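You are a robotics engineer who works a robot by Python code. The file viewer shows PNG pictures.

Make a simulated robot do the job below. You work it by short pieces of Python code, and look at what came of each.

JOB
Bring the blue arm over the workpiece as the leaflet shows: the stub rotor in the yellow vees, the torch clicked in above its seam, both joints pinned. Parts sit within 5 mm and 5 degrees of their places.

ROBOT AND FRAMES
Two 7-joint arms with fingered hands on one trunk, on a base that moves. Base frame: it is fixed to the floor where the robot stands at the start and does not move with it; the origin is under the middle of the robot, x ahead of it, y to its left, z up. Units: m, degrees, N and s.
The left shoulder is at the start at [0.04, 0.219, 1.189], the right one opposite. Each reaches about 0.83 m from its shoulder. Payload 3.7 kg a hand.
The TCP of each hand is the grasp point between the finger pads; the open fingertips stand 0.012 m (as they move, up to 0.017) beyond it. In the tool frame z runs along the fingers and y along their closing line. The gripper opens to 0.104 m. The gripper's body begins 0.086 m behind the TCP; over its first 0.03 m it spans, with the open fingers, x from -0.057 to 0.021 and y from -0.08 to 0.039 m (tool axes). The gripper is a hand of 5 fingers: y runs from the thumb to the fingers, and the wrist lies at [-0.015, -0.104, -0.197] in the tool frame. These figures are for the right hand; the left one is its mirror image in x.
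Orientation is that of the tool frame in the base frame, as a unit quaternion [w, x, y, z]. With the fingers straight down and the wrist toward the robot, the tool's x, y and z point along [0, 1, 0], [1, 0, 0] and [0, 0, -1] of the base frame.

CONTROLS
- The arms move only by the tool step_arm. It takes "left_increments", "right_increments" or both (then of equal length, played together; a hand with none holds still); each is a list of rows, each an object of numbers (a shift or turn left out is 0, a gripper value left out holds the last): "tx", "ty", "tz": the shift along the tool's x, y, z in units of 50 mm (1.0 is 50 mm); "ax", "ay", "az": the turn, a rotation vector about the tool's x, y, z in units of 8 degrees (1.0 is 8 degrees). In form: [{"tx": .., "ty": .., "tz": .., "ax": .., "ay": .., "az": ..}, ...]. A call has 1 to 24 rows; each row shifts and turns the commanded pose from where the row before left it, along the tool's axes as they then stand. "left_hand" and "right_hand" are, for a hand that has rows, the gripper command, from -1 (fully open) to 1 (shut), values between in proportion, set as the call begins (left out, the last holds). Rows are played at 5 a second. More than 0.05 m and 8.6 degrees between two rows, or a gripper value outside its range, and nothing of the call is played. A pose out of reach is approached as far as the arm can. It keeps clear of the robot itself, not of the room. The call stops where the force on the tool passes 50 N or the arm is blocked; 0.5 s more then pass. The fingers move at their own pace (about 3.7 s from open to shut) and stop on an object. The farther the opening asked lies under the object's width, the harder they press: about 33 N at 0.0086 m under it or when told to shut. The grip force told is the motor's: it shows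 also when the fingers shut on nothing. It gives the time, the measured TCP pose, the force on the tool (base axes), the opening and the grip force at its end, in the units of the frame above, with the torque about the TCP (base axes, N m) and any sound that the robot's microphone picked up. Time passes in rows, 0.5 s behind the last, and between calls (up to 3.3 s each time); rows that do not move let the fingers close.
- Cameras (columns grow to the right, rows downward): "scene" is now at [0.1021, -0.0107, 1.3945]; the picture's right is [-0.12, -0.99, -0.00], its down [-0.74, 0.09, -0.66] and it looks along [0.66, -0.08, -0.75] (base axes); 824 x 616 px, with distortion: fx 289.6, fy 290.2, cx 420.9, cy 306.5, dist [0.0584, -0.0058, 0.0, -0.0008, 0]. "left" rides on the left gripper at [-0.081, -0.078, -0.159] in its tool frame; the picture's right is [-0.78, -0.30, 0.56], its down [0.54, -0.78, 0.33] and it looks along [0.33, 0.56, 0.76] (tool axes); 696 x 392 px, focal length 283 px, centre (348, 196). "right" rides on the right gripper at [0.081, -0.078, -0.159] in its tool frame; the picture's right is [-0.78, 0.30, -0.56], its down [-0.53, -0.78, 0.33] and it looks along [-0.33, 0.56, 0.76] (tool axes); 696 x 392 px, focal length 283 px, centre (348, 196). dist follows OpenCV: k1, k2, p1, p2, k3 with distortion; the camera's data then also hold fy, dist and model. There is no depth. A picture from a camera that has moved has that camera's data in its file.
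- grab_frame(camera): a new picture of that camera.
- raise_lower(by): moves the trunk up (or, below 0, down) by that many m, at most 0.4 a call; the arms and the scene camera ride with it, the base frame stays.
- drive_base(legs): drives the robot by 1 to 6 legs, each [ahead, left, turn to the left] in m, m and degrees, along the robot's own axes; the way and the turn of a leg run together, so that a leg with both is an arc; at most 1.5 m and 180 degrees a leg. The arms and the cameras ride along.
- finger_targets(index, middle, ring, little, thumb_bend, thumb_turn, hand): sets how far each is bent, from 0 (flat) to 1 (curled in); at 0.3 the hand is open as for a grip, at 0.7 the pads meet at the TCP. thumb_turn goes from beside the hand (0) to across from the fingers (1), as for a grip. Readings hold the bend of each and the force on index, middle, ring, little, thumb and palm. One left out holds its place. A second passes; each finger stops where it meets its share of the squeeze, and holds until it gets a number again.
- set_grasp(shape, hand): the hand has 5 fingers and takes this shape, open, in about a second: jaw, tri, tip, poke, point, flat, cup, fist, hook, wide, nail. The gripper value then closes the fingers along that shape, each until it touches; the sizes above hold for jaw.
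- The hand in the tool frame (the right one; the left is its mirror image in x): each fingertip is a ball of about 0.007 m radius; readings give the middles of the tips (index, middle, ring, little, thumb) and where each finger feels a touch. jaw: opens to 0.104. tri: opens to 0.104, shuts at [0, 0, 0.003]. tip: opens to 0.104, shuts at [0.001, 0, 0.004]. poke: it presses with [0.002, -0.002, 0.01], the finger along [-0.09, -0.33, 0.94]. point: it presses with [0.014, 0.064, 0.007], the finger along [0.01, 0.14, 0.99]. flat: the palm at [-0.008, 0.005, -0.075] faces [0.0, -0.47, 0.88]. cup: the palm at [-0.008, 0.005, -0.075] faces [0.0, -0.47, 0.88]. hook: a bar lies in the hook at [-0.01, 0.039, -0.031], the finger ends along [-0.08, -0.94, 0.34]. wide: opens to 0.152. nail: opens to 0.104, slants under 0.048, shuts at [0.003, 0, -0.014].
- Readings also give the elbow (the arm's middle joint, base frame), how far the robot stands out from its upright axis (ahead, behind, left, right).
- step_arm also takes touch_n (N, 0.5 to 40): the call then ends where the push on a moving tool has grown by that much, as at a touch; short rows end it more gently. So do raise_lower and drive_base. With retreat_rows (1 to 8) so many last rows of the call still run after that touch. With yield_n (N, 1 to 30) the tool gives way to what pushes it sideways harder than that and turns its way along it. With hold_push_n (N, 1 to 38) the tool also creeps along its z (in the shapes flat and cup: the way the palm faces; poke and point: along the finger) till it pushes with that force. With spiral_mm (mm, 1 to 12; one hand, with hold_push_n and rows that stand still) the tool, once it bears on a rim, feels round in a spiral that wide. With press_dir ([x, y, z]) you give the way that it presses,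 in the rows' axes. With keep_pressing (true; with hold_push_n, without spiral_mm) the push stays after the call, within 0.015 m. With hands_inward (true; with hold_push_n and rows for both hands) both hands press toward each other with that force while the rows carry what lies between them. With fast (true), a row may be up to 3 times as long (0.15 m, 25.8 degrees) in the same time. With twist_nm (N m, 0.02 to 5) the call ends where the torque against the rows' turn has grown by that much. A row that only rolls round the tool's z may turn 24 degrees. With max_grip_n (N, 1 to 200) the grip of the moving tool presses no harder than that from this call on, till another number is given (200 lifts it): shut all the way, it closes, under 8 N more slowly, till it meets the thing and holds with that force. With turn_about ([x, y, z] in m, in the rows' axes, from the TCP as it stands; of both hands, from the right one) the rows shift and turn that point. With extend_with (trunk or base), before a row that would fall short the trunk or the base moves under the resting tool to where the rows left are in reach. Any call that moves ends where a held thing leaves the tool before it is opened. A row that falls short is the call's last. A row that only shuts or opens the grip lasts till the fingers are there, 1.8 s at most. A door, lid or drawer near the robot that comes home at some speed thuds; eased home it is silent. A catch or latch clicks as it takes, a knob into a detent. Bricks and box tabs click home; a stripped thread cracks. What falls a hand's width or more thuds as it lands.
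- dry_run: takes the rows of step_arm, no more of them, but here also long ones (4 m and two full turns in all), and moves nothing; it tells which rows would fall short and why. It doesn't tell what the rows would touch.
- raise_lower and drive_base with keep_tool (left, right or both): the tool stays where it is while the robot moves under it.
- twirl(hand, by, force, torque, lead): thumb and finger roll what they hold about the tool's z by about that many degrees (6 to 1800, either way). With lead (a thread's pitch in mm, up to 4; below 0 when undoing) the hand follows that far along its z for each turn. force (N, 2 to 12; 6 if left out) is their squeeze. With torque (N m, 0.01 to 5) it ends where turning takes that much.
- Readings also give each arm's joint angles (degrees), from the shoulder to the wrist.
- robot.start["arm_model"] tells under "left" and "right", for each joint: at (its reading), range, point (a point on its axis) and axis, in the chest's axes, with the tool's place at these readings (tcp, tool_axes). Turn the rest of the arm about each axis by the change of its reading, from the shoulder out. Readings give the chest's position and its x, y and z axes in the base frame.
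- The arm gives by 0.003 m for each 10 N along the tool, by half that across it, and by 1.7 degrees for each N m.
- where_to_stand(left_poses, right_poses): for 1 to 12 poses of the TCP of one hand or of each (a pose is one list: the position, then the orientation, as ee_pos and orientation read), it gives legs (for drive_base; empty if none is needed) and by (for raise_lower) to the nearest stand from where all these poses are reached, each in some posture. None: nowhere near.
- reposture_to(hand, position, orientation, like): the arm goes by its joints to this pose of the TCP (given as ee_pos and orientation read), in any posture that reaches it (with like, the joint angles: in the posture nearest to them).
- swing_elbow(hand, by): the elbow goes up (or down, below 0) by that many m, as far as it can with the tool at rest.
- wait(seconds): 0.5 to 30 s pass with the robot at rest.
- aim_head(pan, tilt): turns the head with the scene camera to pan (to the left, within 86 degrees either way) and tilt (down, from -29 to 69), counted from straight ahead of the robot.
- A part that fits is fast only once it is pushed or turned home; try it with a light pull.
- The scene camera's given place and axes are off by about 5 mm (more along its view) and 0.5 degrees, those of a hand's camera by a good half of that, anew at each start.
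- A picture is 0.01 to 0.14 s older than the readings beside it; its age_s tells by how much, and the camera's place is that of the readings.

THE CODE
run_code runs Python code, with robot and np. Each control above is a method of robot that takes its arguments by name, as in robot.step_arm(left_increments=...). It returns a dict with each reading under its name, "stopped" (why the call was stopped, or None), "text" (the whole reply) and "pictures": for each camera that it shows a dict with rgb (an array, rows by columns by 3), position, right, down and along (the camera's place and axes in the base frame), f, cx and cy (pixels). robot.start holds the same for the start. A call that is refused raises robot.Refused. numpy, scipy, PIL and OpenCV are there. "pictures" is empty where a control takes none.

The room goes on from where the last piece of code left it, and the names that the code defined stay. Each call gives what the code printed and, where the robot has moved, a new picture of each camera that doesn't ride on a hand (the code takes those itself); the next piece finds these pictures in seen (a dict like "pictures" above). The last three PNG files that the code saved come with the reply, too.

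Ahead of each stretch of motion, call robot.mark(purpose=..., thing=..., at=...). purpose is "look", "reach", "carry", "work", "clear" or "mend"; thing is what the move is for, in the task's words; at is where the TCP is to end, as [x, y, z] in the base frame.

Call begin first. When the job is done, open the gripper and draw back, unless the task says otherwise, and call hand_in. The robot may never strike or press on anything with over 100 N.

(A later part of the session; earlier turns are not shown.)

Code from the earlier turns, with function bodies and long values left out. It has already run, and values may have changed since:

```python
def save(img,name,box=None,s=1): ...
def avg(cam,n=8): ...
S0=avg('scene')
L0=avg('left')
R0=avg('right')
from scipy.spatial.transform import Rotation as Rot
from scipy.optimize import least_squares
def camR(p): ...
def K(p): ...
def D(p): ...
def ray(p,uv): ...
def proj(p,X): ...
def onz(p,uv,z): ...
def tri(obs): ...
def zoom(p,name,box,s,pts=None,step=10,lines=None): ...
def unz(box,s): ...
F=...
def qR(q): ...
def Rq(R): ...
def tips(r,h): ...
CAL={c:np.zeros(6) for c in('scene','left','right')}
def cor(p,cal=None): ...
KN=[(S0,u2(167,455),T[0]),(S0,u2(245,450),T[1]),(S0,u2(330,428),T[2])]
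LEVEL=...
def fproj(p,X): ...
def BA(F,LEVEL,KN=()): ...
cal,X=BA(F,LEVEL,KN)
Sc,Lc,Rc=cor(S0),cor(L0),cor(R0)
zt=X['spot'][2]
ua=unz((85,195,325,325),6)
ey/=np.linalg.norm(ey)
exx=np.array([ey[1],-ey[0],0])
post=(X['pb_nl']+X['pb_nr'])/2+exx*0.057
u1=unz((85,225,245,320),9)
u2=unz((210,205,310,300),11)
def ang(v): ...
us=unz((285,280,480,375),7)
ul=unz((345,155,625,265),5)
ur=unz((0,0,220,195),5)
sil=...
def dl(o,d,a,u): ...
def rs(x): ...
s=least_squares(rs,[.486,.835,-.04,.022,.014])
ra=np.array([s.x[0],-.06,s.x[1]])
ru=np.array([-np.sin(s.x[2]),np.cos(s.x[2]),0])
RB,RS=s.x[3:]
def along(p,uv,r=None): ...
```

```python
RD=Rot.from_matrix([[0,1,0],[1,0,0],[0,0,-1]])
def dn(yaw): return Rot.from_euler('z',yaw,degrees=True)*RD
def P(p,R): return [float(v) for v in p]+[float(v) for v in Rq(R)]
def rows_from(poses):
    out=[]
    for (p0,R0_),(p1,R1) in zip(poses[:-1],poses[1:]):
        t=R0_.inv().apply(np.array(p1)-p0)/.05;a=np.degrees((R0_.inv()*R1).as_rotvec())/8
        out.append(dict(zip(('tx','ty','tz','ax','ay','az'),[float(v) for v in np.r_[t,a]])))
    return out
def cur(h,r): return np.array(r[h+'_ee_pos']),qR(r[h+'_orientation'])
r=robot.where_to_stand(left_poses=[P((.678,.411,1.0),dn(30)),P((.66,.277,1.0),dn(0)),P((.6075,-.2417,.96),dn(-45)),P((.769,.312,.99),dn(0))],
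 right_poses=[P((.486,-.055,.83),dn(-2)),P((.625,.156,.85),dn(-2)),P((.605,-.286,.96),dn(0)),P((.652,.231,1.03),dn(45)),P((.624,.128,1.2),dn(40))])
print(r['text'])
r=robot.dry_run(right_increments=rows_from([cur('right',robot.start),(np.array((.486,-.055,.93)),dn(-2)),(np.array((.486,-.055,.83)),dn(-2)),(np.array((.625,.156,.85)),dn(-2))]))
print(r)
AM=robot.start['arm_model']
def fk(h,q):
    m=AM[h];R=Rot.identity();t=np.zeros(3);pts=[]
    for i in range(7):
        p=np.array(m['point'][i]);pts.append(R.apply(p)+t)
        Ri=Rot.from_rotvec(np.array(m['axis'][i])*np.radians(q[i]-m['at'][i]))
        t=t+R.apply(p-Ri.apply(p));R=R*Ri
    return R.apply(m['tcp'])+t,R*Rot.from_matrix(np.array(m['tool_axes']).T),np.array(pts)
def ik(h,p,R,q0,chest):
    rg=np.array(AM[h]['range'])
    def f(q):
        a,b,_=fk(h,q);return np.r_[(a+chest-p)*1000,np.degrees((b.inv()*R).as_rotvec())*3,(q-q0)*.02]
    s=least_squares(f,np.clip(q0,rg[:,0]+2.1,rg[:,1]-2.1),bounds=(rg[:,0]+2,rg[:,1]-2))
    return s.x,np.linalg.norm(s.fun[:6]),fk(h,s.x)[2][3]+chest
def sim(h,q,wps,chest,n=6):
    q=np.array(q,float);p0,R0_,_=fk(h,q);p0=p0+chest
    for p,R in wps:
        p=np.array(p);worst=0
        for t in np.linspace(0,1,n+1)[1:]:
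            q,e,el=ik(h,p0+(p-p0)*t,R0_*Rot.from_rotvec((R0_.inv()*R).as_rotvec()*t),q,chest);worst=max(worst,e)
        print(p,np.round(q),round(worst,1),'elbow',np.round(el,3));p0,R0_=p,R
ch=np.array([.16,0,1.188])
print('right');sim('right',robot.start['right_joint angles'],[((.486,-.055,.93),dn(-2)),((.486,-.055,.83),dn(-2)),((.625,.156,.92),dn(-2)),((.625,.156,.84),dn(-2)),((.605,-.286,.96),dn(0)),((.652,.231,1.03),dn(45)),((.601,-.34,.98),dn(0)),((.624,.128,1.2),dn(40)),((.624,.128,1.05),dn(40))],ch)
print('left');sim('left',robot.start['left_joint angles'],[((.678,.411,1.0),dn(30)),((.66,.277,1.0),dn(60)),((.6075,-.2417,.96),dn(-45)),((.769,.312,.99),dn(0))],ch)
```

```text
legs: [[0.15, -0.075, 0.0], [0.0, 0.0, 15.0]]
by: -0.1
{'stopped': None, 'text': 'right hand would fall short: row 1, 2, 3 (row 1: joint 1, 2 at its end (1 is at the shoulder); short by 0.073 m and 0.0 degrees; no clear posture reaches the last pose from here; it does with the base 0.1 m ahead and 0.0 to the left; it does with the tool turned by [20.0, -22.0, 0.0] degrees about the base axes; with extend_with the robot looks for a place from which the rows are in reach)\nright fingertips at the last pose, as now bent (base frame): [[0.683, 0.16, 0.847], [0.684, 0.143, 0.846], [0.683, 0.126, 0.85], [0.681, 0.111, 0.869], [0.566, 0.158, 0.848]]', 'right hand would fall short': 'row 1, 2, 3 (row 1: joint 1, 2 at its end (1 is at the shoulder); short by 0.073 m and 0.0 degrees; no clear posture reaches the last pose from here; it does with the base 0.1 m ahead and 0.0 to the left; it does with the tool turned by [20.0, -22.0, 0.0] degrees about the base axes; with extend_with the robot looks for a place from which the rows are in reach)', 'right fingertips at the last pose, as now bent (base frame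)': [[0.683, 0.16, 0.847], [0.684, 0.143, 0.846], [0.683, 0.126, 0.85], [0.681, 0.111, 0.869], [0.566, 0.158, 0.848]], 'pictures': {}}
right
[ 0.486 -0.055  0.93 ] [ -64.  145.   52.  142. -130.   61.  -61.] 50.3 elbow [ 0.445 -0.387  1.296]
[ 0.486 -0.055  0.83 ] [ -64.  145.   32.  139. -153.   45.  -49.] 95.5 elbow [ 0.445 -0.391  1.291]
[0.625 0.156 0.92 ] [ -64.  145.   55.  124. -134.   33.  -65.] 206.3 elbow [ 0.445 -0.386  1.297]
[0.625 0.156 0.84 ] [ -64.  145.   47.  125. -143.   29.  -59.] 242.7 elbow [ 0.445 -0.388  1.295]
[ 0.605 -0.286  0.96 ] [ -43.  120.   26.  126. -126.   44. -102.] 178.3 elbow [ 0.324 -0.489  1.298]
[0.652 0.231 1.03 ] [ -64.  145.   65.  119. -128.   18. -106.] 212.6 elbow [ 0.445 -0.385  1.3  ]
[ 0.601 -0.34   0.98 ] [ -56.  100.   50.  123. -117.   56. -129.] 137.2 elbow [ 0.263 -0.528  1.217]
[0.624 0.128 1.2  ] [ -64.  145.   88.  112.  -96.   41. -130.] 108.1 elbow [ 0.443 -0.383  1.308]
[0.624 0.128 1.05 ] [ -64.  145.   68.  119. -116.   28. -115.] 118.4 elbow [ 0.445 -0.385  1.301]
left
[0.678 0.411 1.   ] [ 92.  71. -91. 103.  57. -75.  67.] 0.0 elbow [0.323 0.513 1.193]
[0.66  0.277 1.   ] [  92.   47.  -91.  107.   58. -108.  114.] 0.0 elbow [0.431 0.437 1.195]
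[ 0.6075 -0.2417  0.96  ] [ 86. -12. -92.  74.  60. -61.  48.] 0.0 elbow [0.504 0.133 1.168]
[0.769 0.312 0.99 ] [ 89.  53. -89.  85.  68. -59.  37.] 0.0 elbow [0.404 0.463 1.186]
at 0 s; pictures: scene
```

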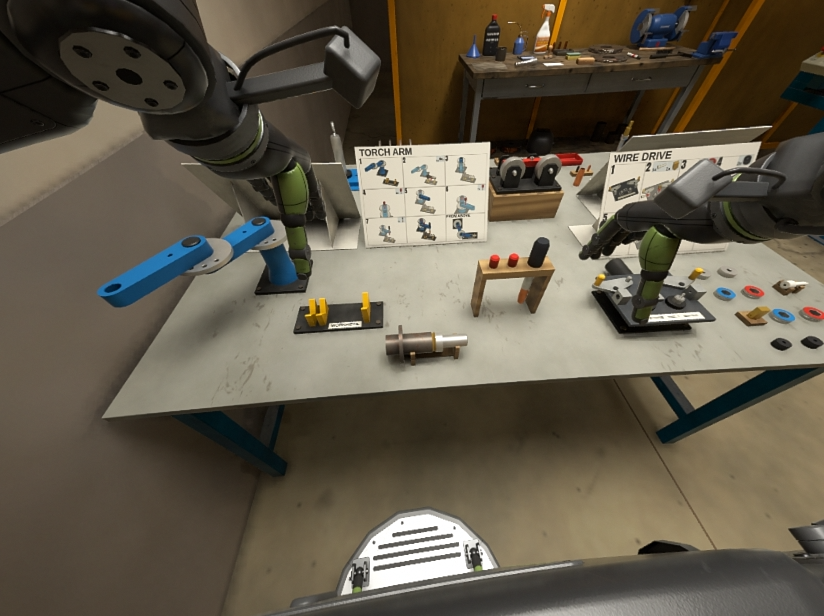

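```python
for by in (0,-.04):
  ch=np.array([.16,by,1.188])
  q,e,el=ik('right',np.array((.486,-.055,.95)),dn(-2),np.array([80,50,80,120,-60,70,-60.]),ch);print(by,'right',q,e,el)
  sim('right',q,[((.486,-.055,.83),dn(-2)),((.625,.156,.92),dn(-2)),((.625,.156,.84),dn(-2)),((.605,-.286,.96),dn(15)),((.652,.231,1.03),dn(45)),((.601,-.34,.98),dn(10)),((.624,.128,1.2),dn(40)),((.624,.128,1.05),dn(40))],ch)
  print('left');sim('left',robot.start['left_joint angles'],[((.678,.411,1.1),dn(58)),((.678,.411,1.0),dn(58)),((.66,.277,1.0),dn(80)),((.66,.277,1.0),dn(108)),((.6075,-.2417,.96),dn(-30)),((.769,.312,.99),dn(0)),((.57,.245,1.0),dn(-72)),((.64,.18,1.0),dn(-12))],ch)
```

```text
0 right [ 168.      145.      141.4036  142.      162.       56.5349 -120.7344] 122.74928052767518 [ 0.1586 -0.39    0.9246]
[ 0.486 -0.055  0.83 ] [ 168.  145.  136.  140.  162.   67. -121.] 70.3 elbow [ 0.157 -0.389  0.924]
[0.625 0.156 0.92 ] [ 168.  145.  139.  136.  159.   33. -112.] 265.6 elbow [ 0.158 -0.389  0.924]
[0.625 0.156 0.84 ] [ 168.  145.  136.  129.  156.   31. -108.] 264.1 elbow [ 0.157 -0.389  0.924]
[ 0.605 -0.286  0.96 ] [168.  53. 145. 133. 114.  27.  -7.] 209.9 elbow [ 0.252 -0.478  1.364]
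[0.652 0.231 1.03 ] [ 168.  145.  139.  140.  162.   19. -142.] 336.3 elbow [ 0.158 -0.389  0.924]
[ 0.601 -0.34   0.98 ] [138.  -2. 145. 120. 107.  43.  53.] 270.6 elbow [ 0.423 -0.216  1.413]
[0.624 0.128 1.2  ] [116. -21. 145.   4.  73.  97. 163.] 129.9 elbow [ 0.475 -0.115  1.306]
[0.624 0.128 1.05 ] [ 97. -21. 145.   4.  72.  89. 153.] 139.2 elbow [ 0.498 -0.115  1.21 ]
left
[0.678 0.411 1.1  ] [ 105.   60.  -90.   96.   61. -102.   86.] 0.0 elbow [0.369 0.485 1.234]
[0.678 0.411 1.   ] [ 95.  62. -95.  99.  55. -92.  95.] 0.0 elbow [0.364 0.491 1.201]
[0.66  0.277 1.   ] [  96.   40.  -97.   98.   68. -113.  132.] 0.0 elbow [0.451 0.411 1.214]
[0.66  0.277 1.   ] [ 104.   32. -110.   84.   88. -113.  154.] 0.0 elbow [0.47  0.374 1.248]
[ 0.6075 -0.2417  0.96  ] [  97.  -17. -104.   73.   66.  -60.   72.] 0.0 elbow [0.494 0.108 1.221]
[0.769 0.312 0.99 ] [ 104.   52. -112.   85.   76.  -50.   41.] 0.0 elbow [0.406 0.457 1.234]
[0.57  0.245 1.   ] [ 102.   72. -103.  112.  116.  -58.  -40.] 0.0 elbow [0.311 0.517 1.208]
[0.64 0.18 1.  ] [ 103.   55. -105.  119.   63.  -62.   61.] 0.0 elbow [0.393 0.468 1.23 ]
-0.04 right [ 168.      145.      138.1587  142.      160.8361   52.6852 -118.2019] 132.47029521557843 [ 0.1578 -0.4293  0.9243]
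[ 0.486 -0.055  0.83 ] [ 168.  145.  134.  139.  162.   62. -118.] 91.3 elbow [ 0.157 -0.428  0.924]
[0.625 0.156 0.92 ] [ 168.  145.  136.  135.  156.   31. -109.] 292.5 elbow [ 0.157 -0.429  0.924]
[0.625 0.156 0.84 ] [ 168.  145.  134.  129.  153.   29. -105.] 291.2 elbow [ 0.157 -0.428  0.924]
[ 0.605 -0.286  0.96 ] [168.  60. 145. 137. 122.  31. -21.] 235.2 elbow [ 0.246 -0.537  1.333]
[0.652 0.231 1.03 ] [ 168.  145.  137.  140.  162.   18. -141.] 363.4 elbow [ 0.157 -0.429  0.924]
[ 0.601 -0.34   0.98 ] [136. -13. 145. 124. 113.  47.  56.] 294.3 elbow [ 0.427 -0.197  1.401]
[0.624 0.128 1.2  ] [115. -21. 145.   4.  78.  94. 162.] 135.7 elbow [ 0.478 -0.155  1.299]
[0.624 0.128 1.05 ] [ 96. -21. 145.   4.  77.  85. 151.] 149.8 elbow [ 0.499 -0.155  1.202]
left
[0.678 0.411 1.1  ] [105.  63. -90.  92.  60. -99.  80.] 0.0 elbow [0.353 0.455 1.229]
[0.678 0.411 1.   ] [ 94.  66. -94.  96.  55. -89.  89.] 0.0 elbow [0.347 0.461 1.198]
[0.66  0.277 1.   ] [  93.   46.  -93.   99.   63. -113.  126.] 0.0 elbow [0.432 0.396 1.201]
[0.66  0.277 1.   ] [ 103.   38. -109.   84.   84. -113.  150.] 0.0 elbow [0.456 0.359 1.242]
[ 0.6075 -0.2417  0.96  ] [  97.  -10. -104.   83.   63.  -61.   74.] 0.0 elbow [0.506 0.109 1.225]
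[0.769 0.312 0.99 ] [ 103.   55. -110.   81.   80.  -49.   33.] 0.0 elbow [0.392 0.429 1.226]
[0.57  0.245 1.   ] [ 101.   76. -101.  108.  119.  -62.  -48.] 0.0 elbow [0.291 0.484 1.202]
[0.64 0.18 1.  ] [ 102.   61. -103.  119.   65.  -60.   54.] 0.0 elbow [0.364 0.45  1.22 ]
at 0 s; pictures: none, as the robot has not moved
```

```python
rng=np.random.default_rng(0)
ch=np.array([.16,-.04,1.188])
rg=np.array(AM['right']['range'])
for i in range(30):
    q,e,el=ik('right',np.array((.486,-.055,.93)),dn(-2),rng.uniform(rg[:,0],rg[:,1]),ch)
    if e<1: print(np.round(q),np.round(el,3))
```

```text
[ 133.  -11. -135.  135.   60.  -55.  154.] [ 0.433 -0.185  1.391]
[  72.   18.  -90.  135. -142.  113.  -72.] [ 0.491 -0.336  1.092]
[ 108.    9. -118.  135. -125.   84.  -45.] [ 0.502 -0.288  1.277]
[  98.   13. -111.  135. -128.   93.  -52.] [ 0.51  -0.311  1.227]
[  -1.  -21.  -41.  135.  -42. -109.   12.] [ 0.211 -0.132  0.897]
[  72.   18.  -90.  135.   38. -113.  108.] [ 0.491 -0.336  1.092]
[  92.   15. -107.  135.   50.  -98.  124.] [ 0.51  -0.321  1.197]
[  72.   18.  -90.  135.   38. -113.  108.] [ 0.491 -0.336  1.092]
[  -1.  -21.  -41.  135.  -42. -109.   12.] [ 0.211 -0.132  0.897]
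[ 137.  -14. -136.  135.   59.  -51.  157.] [ 0.418 -0.168  1.4  ]
[  89.   16. -104.  135. -132.  100.  -58.] [ 0.509 -0.325  1.181]
[  72.   18.  -90.  135. -142.  113.  -72.] [ 0.491 -0.336  1.092]
[  72.   18.  -90.  135.   38. -113.  108.] [ 0.491 -0.336  1.092]
[  72.   18.  -90.  135.   38. -113.  108.] [ 0.491 -0.336  1.092]
[ 143.  -21. -139.  135. -123.   42.  -15.] [ 0.385 -0.132  1.413]
[  72.   18.  -90.  135.   38. -113.  108.] [ 0.491 -0.336  1.092]
[  -1.  -21.  -41.  135.  -42. -109.   12.] [ 0.211 -0.132  0.897]
at 0 s; pictures: none, as the robot has not moved
```

```python
for bx in (.11,.14):
  ch=np.array([bx,0,1.188])
  q,e,el=ik('right',np.array((.486,-.055,.95)),dn(-2),np.array([90,25,-100,130,-125,85,-55.]),ch);print(bx,'right',q,e,el)
  sim('right',q,[((.486,-.055,.83),dn(-2)),((.625,.156,.92),dn(-2)),((.625,.156,.84),dn(-2)),((.5,-.36,1.1),dn(15)),((.605,-.286,.96),dn(5)),((.652,.231,1.03),dn(45)),((.601,-.34,.98),dn(10)),((.624,.128,1.2),dn(40)),((.624,.128,1.05),dn(40))],ch)
  print('left');sim('left',robot.start['left_joint angles'],[((.678,.411,1.1),dn(58)),((.678,.411,1.0),dn(58)),((.66,.277,1.0),dn(80)),((.66,.277,1.0),dn(108)),((.6075,-.2417,.96),dn(-30)),((.769,.312,.99),dn(0)),((.57,.245,1.0),dn(-72)),((.64,.18,1.0),dn(-12))],ch)
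print(robot.start['chest position'], [fk(h,robot.start[h+'_joint angles'])[2][5] for h in('left','right')])
```

```text
0.11 right [  97.0514   27.0349 -106.3897  132.9972 -129.3664   89.0579  -67.6967] 0.0020344430384860515 [ 0.4382 -0.345   1.2194]
[ 0.486 -0.055  0.83 ] [  83.   24. -119.  124. -150.   84.  -62.] 0.0 elbow [ 0.443 -0.329  1.142]
[0.625 0.156 0.92 ] [  88.  -11. -101.   69. -126.   77.  -89.] 0.0 elbow [ 0.455 -0.136  1.173]
[0.625 0.156 0.84 ] [  79.  -14. -107.   63. -132.   70.  -86.] 0.0 elbow [ 0.446 -0.125  1.128]
[ 0.5  -0.36  1.1 ] [ 117.   91.  -94.  122.  -89.   74. -162.] 0.0 elbow [ 0.163 -0.535  1.195]
[ 0.605 -0.286  0.96 ] [  98.   68. -106.  114. -119.   55. -128.] 0.0 elbow [ 0.287 -0.504  1.204]
[0.652 0.231 1.03 ] [  95.  -16.  -91.   48.  -99.   57. -156.] 0.0 elbow [ 0.446 -0.11   1.216]
[ 0.601 -0.34   0.98 ] [  96.   75.  -99.  110. -108.   53. -149.] 0.0 elbow [ 0.247 -0.52   1.196]
[0.624 0.128 1.2  ] [ 113.    2.  -84.   68.  -89.   72. -150.] 0.0 elbow [ 0.439 -0.209  1.317]
[0.624 0.128 1.05 ] [ 101.    6.  -94.   81. -103.   60. -138.] 0.0 elbow [ 0.461 -0.229  1.248]
left
[0.678 0.411 1.1  ] [104.  52. -91.  82.  60. -98.  82.] 0.0 elbow [0.353 0.459 1.239]
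[0.678 0.411 1.   ] [ 94.  54. -94.  86.  55. -89.  90.] 0.0 elbow [0.35  0.466 1.201]
[0.66  0.277 1.   ] [  92.   35.  -92.   84.   62. -112.  123.] 0.0 elbow [0.42  0.385 1.199]
[0.66  0.277 1.   ] [ 100.   26. -107.   67.   82. -113.  144.] 0.0 elbow [0.439 0.34  1.233]
[ 0.6075 -0.2417  0.96  ] [  93.  -18. -102.   60.   68.  -58.   59.] 0.0 elbow [0.443 0.102 1.202]
[0.769 0.312 0.99 ] [  97.   44. -104.   68.   80.  -51.   31.] 0.0 elbow [0.39  0.426 1.215]
[0.57  0.245 1.   ] [ 93.  65. -92. 100. 116. -62. -43.] 0.0 elbow [0.3   0.5   1.195]
[0.64 0.18 1.  ] [ 97.  50. -97. 108.  65. -62.  53.] 0.0 elbow [0.366 0.451 1.212]
0.14 right [  96.7476   25.3082 -106.4238  138.0901 -129.2213   93.1677  -62.237 ] 0.0018891939923602525 [ 0.472  -0.3362  1.2183]
[ 0.486 -0.055  0.83 ] [  82.   22. -121.  129. -151.   88.  -57.] 0.0 elbow [ 0.475 -0.321  1.139]
[0.625 0.156 0.92 ] [  88.  -10. -102.   77. -127.   80.  -84.] 0.0 elbow [ 0.487 -0.141  1.175]
[0.625 0.156 0.84 ] [  80.  -13. -108.   71. -133.   74.  -81.] 0.0 elbow [ 0.478 -0.131  1.13 ]
[ 0.5  -0.36  1.1 ] [ 119.   96.  -93.  127.  -88.   77. -162.] 0.0 elbow [ 0.169 -0.536  1.182]
[ 0.605 -0.286  0.96 ] [ 100.   72. -108.  120. -121.   56. -125.] 0.0 elbow [ 0.295 -0.513  1.203]
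[0.652 0.231 1.03 ] [  97.  -13.  -92.   59. -102.   58. -147.] 0.0 elbow [ 0.481 -0.126  1.224]
[ 0.601 -0.34   0.98 ] [  98.   80. -101.  116. -109.   54. -148.] 0.0 elbow [ 0.252 -0.527  1.195]
[0.624 0.128 1.2  ] [ 115.    4.  -84.   76.  -89.   72. -143.] 0.0 elbow [ 0.466 -0.221  1.325]
[0.624 0.128 1.05 ] [ 103.    7.  -95.   89. -104.   60. -131.] 0.0 elbow [ 0.488 -0.237  1.257]
left
[0.678 0.411 1.1  ] [ 104.   57.  -91.   90.   60. -101.   85.] 0.0 elbow [0.362 0.475 1.236]
[0.678 0.411 1.   ] [ 94.  59. -95.  94.  55. -91.  93.] 0.0 elbow [0.359 0.482 1.201]
[0.66  0.277 1.   ] [  94.   38.  -94.   93.   65. -113.  129.] 0.0 elbow [0.439 0.402 1.206]
[0.66  0.277 1.   ] [ 102.   30. -109.   77.   86. -113.  150.] 0.0 elbow [0.458 0.362 1.242]
[ 0.6075 -0.2417  0.96  ] [  96.  -17. -103.   68.   67.  -59.   67.] 0.0 elbow [0.474 0.107 1.214]
[0.769 0.312 0.99 ] [ 102.   49. -109.   79.   78.  -50.   37.] 0.0 elbow [0.399 0.446 1.227]
[0.57  0.245 1.   ] [ 98.  70. -98. 107. 116. -59. -42.] 0.0 elbow [0.307 0.511 1.204]
[0.64 0.18 1.  ] [ 101.   53. -102.  115.   64.  -62.   58.] 0.0 elbow [0.382 0.462 1.223]
[0.0013, -0.0, 1.1884] [array([0.3096, 0.105 , 0.1949]), array([ 0.2473, -0.3058,  0.1368])]
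at 0 s; pictures: none, as the robot has not moved
```

```python
robot.mark(purpose='reach',thing='stub rotor',at=[0.486,-0.055,0.83])
r=robot.drive_base(legs=[[0.13,0,0]]);print(r['text']);last=r
def shot(cam,n=6):
    p=avg(cam,n);p['cam']=cam;return p
S1,L1,R1=shot('scene'),shot('left'),shot('right')
allp=np.array(list(X.values()))
zoom(cor(S1),'a.png',(230,250,600,470),4,pts=allp,step=20)
zoom(cor(L1),'b.png',(0,0,696,392),2,pts=allp,step=50)
zoom(cor(R1),'c.png',(0,0,696,392),2,pts=allp,step=50)
```

```text
time_s: 2.0
left_ee_pos: [0.548, 0.0884, 1.1846]
left_orientation: [-0.002, 0.708, 0.707, -0.001]
left_wrist_force: [-0.6, 0.2, -1.0]
left_wrist_torque: [0.02, -0.01, -0.01]
left_finger_gap: 0.1036
left_grasp_force: 0.0
left_shape: jaw
left_bend: [0.3, 0.3, 0.3, 0.3, 0.3, 0.97]
left_finger forces: [0.0, 0.0, 0.0, 0.1, 0.0, 0.0]
left_fingertips: [[-0.0064, 0.0581, 0.0026], [0.0109, 0.0593, 0.0037], [0.028, 0.0602, 0.0003], [0.0431, 0.0566, -0.0193], [0.0003, -0.0584, 0.0025]]
left_joint angles: [113.7, 34.9, -76.3, 117.1, 83.0, -100.2, 80.2]
left_elbow: [0.4169, 0.3808, 1.3014]
right_ee_pos: [0.486, -0.2931, 1.1255]
right_orientation: [-0.002, 0.708, 0.707, 0.0]
right_wrist_force: [-0.4, -0.2, -0.2]
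right_wrist_torque: [-0.01, 0.01, 0.02]
right_finger_gap: 0.1038
right_grasp_force: 0.1
right_shape: jaw
right_bend: [0.3, 0.3, 0.3, 0.3, 0.3, 0.97]
right_finger forces: [0.0, 0.0, 0.0, 0.0, 0.1, 0.0]
right_fingertips: [[0.0061, 0.0578, 0.0026], [-0.0111, 0.059, 0.0039], [-0.0289, 0.0588, 0.0003], [-0.0431, 0.0562, -0.0192], [0.0003, -0.0592, 0.0022]]
right_joint angles: [1.7, 105.1, 25.6, 136.4, -89.1, 73.8, -125.9]
right_elbow: [0.1867, -0.5216, 1.2779]
trunk travel left (down, up): [-0.425, 0.046]
robot x, y, heading: [0.133, -0.0002, -0.1]
stands out: [0.494, 0.326, 0.451, 0.599]
chest position: [0.1322, -0.0013, 1.1871]
chest axes: [[1.0, 0.0, -0.0018], [0.0, 1.0, 0.001], [0.0018, -0.001, 1.0]]
head pan, tilt: [-6.6, 48.4]
at 2 s; pictures: scene, a.png, b.png, c.png
```

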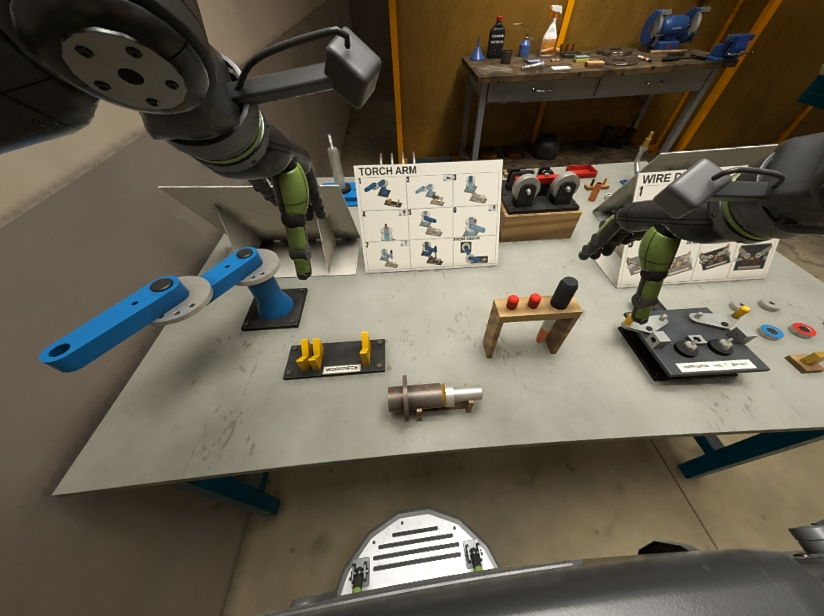

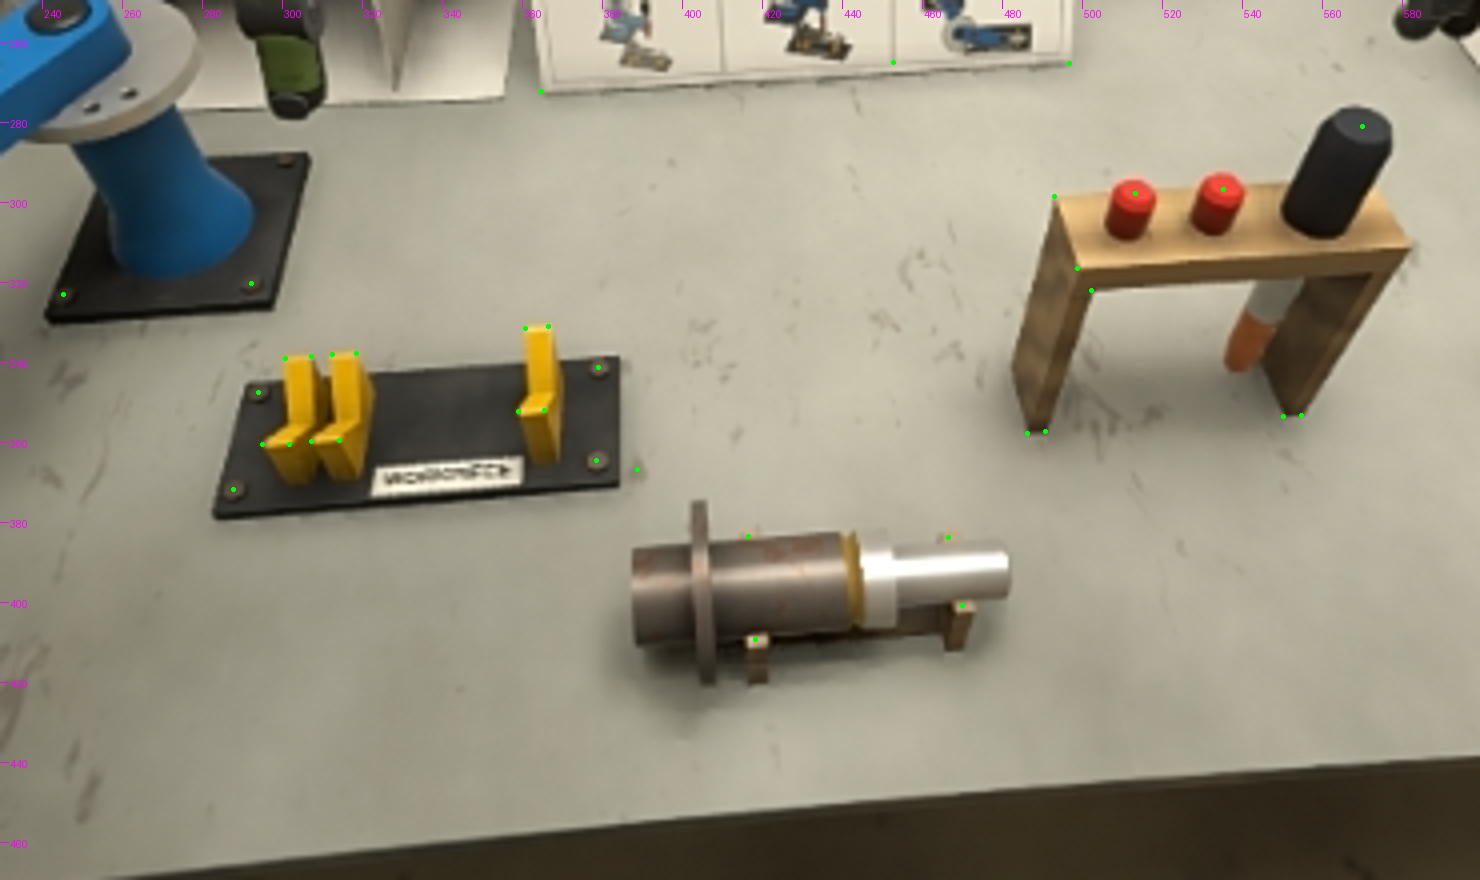

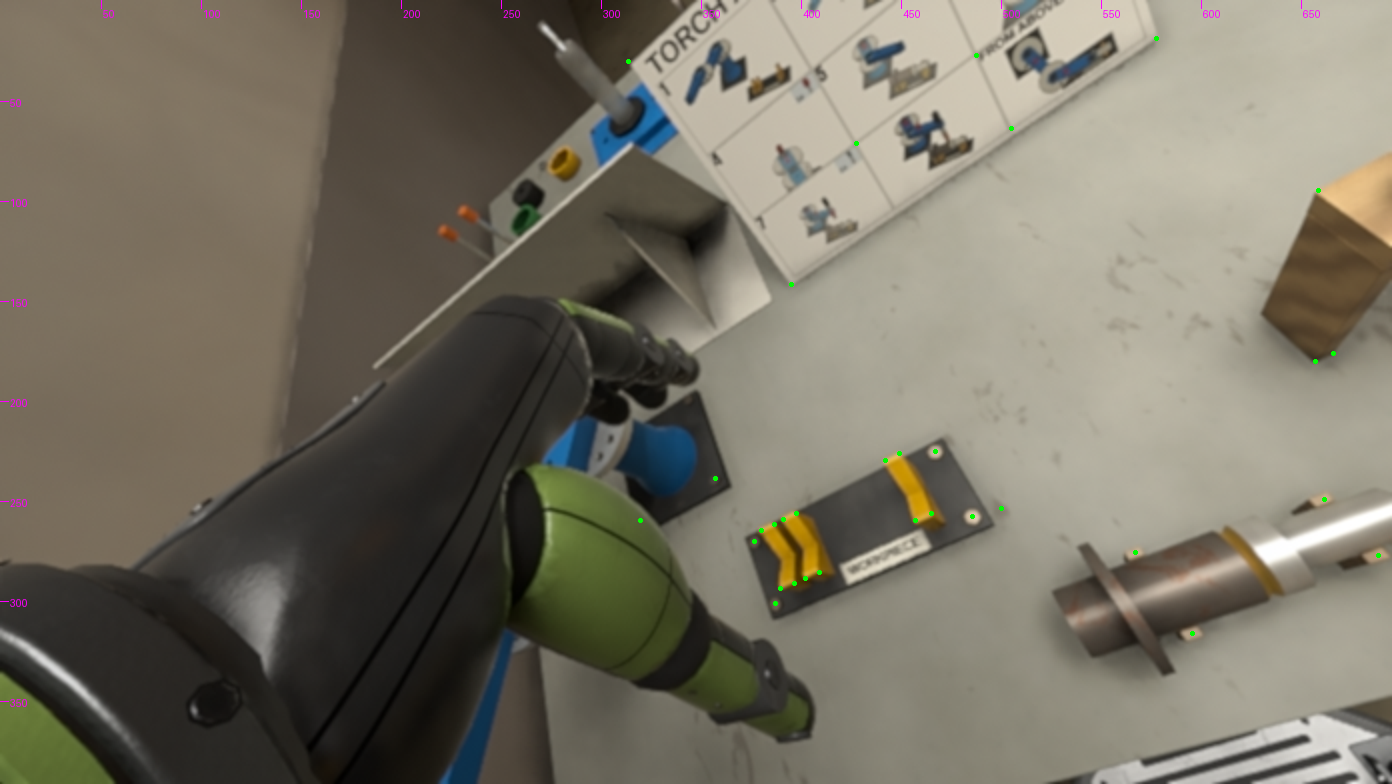

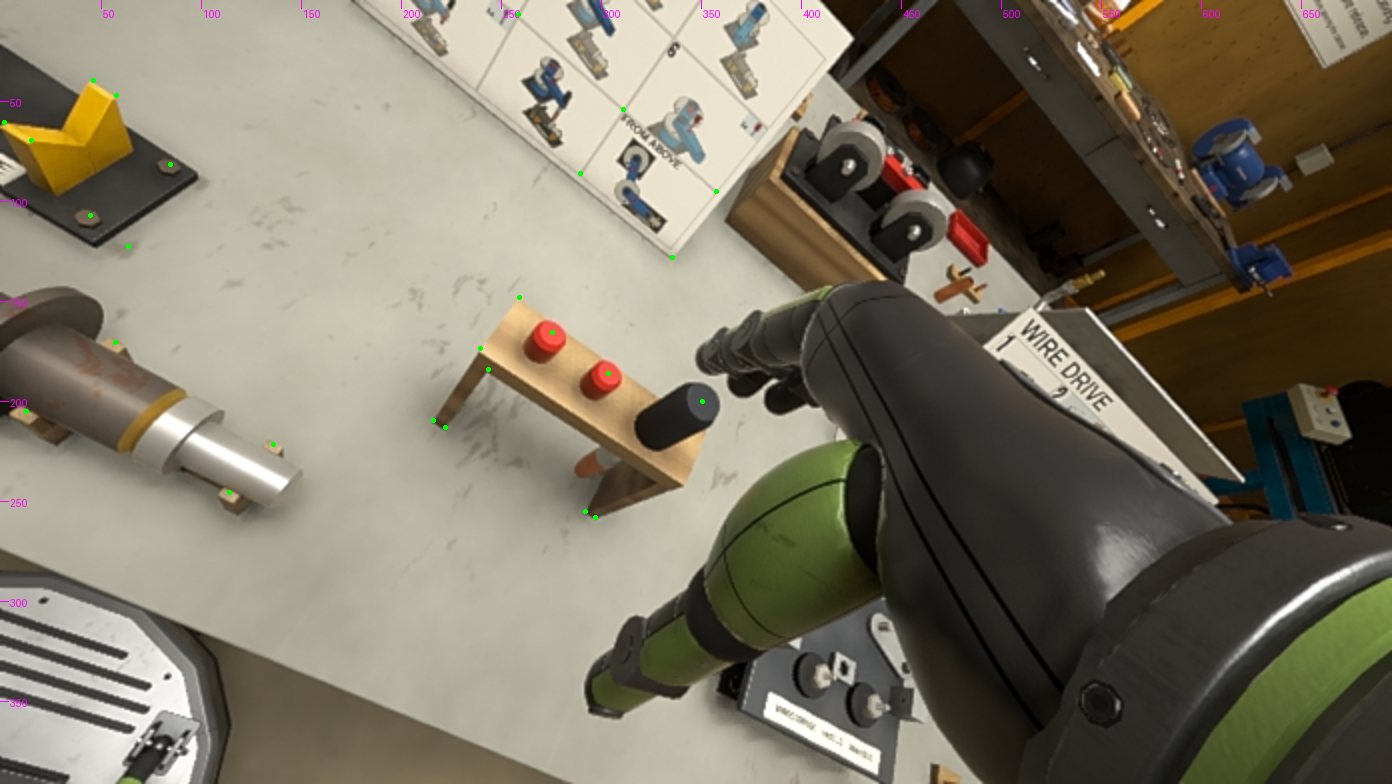

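```python
zoom(S1,'a.png',(30,240,315,385),5)
zoom(L1,'b.png',(270,180,510,320),6)
zoom(R1,'c.png',(205,115,375,270),7)
```

```text
at 2 s; pictures: a.png, b.png, c.png
```

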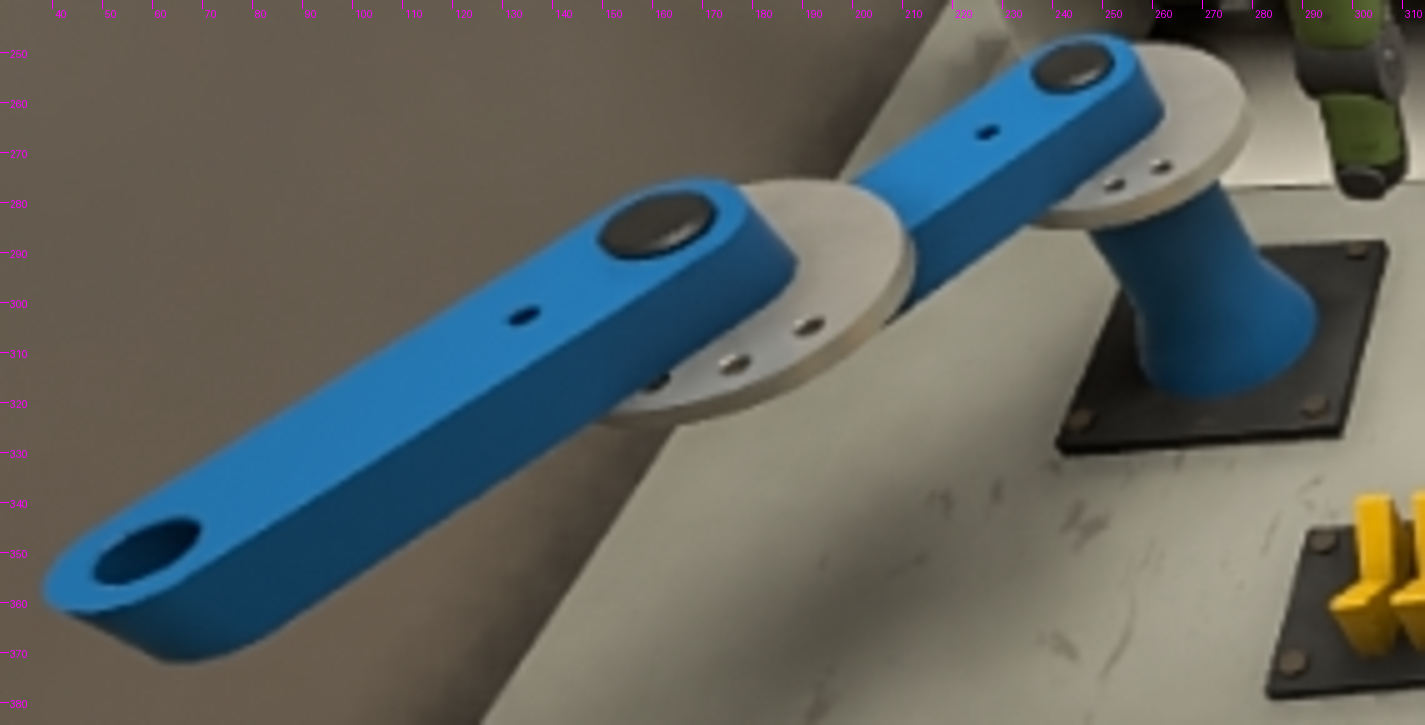

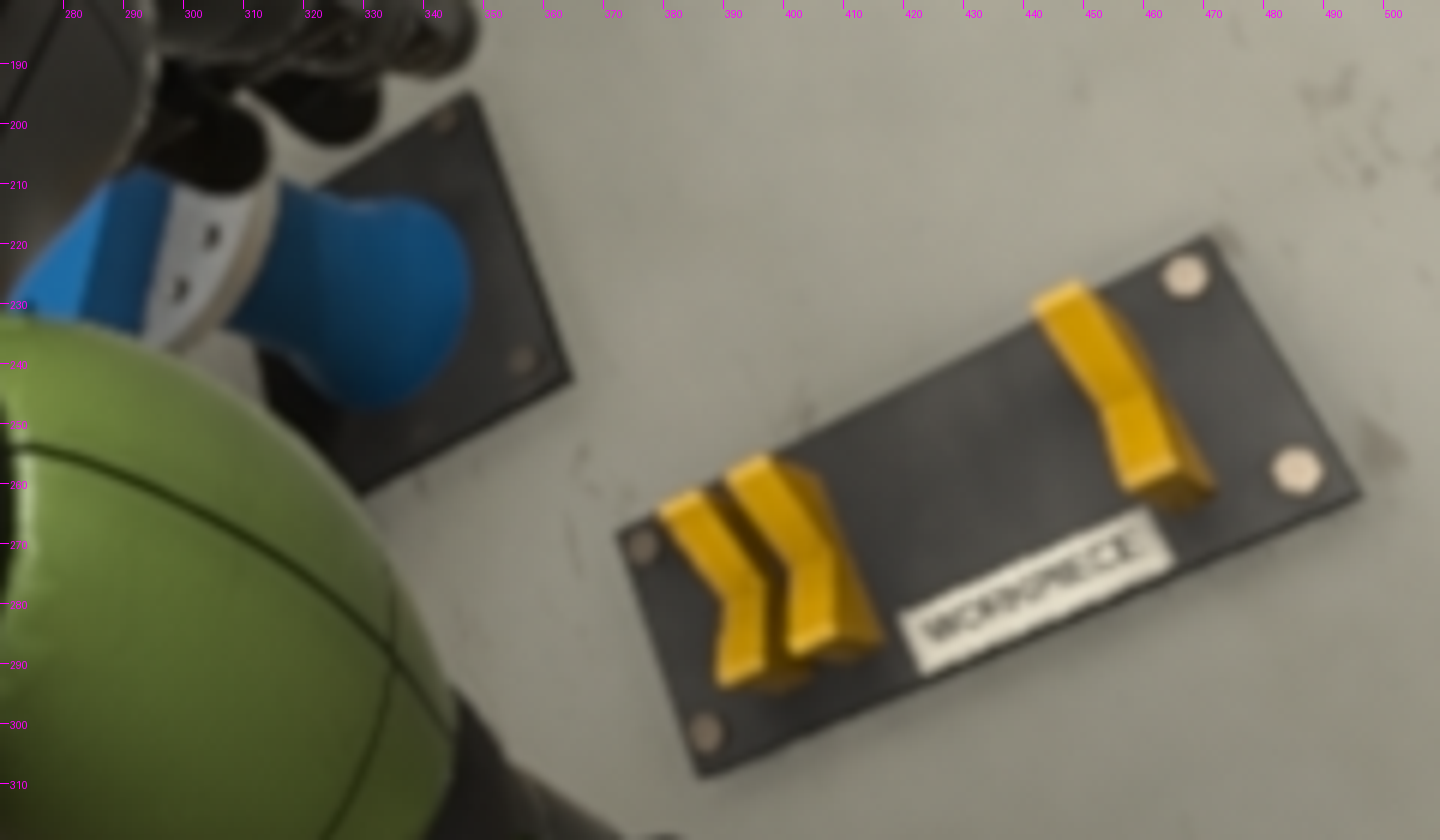

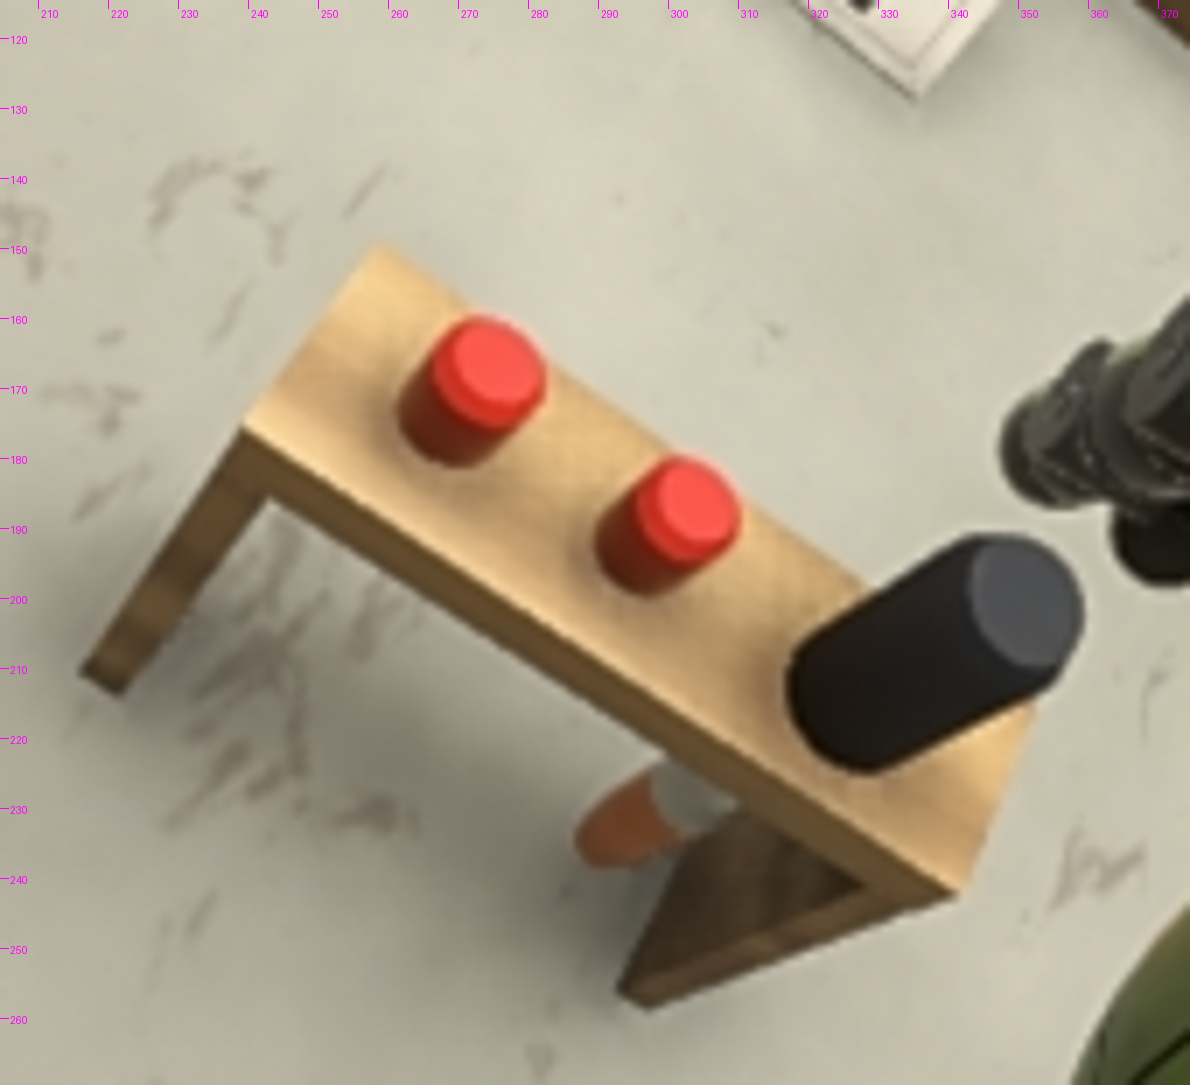

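```python
zoom(S1,'a.png',(348,152,510,280),8)
zoom(S1,'b.png',(275,270,590,425),5)
zoom(R1,'c.png',(0,30,160,265),5)
```

```text
at 2 s; pictures: a.png, b.png, c.png
```

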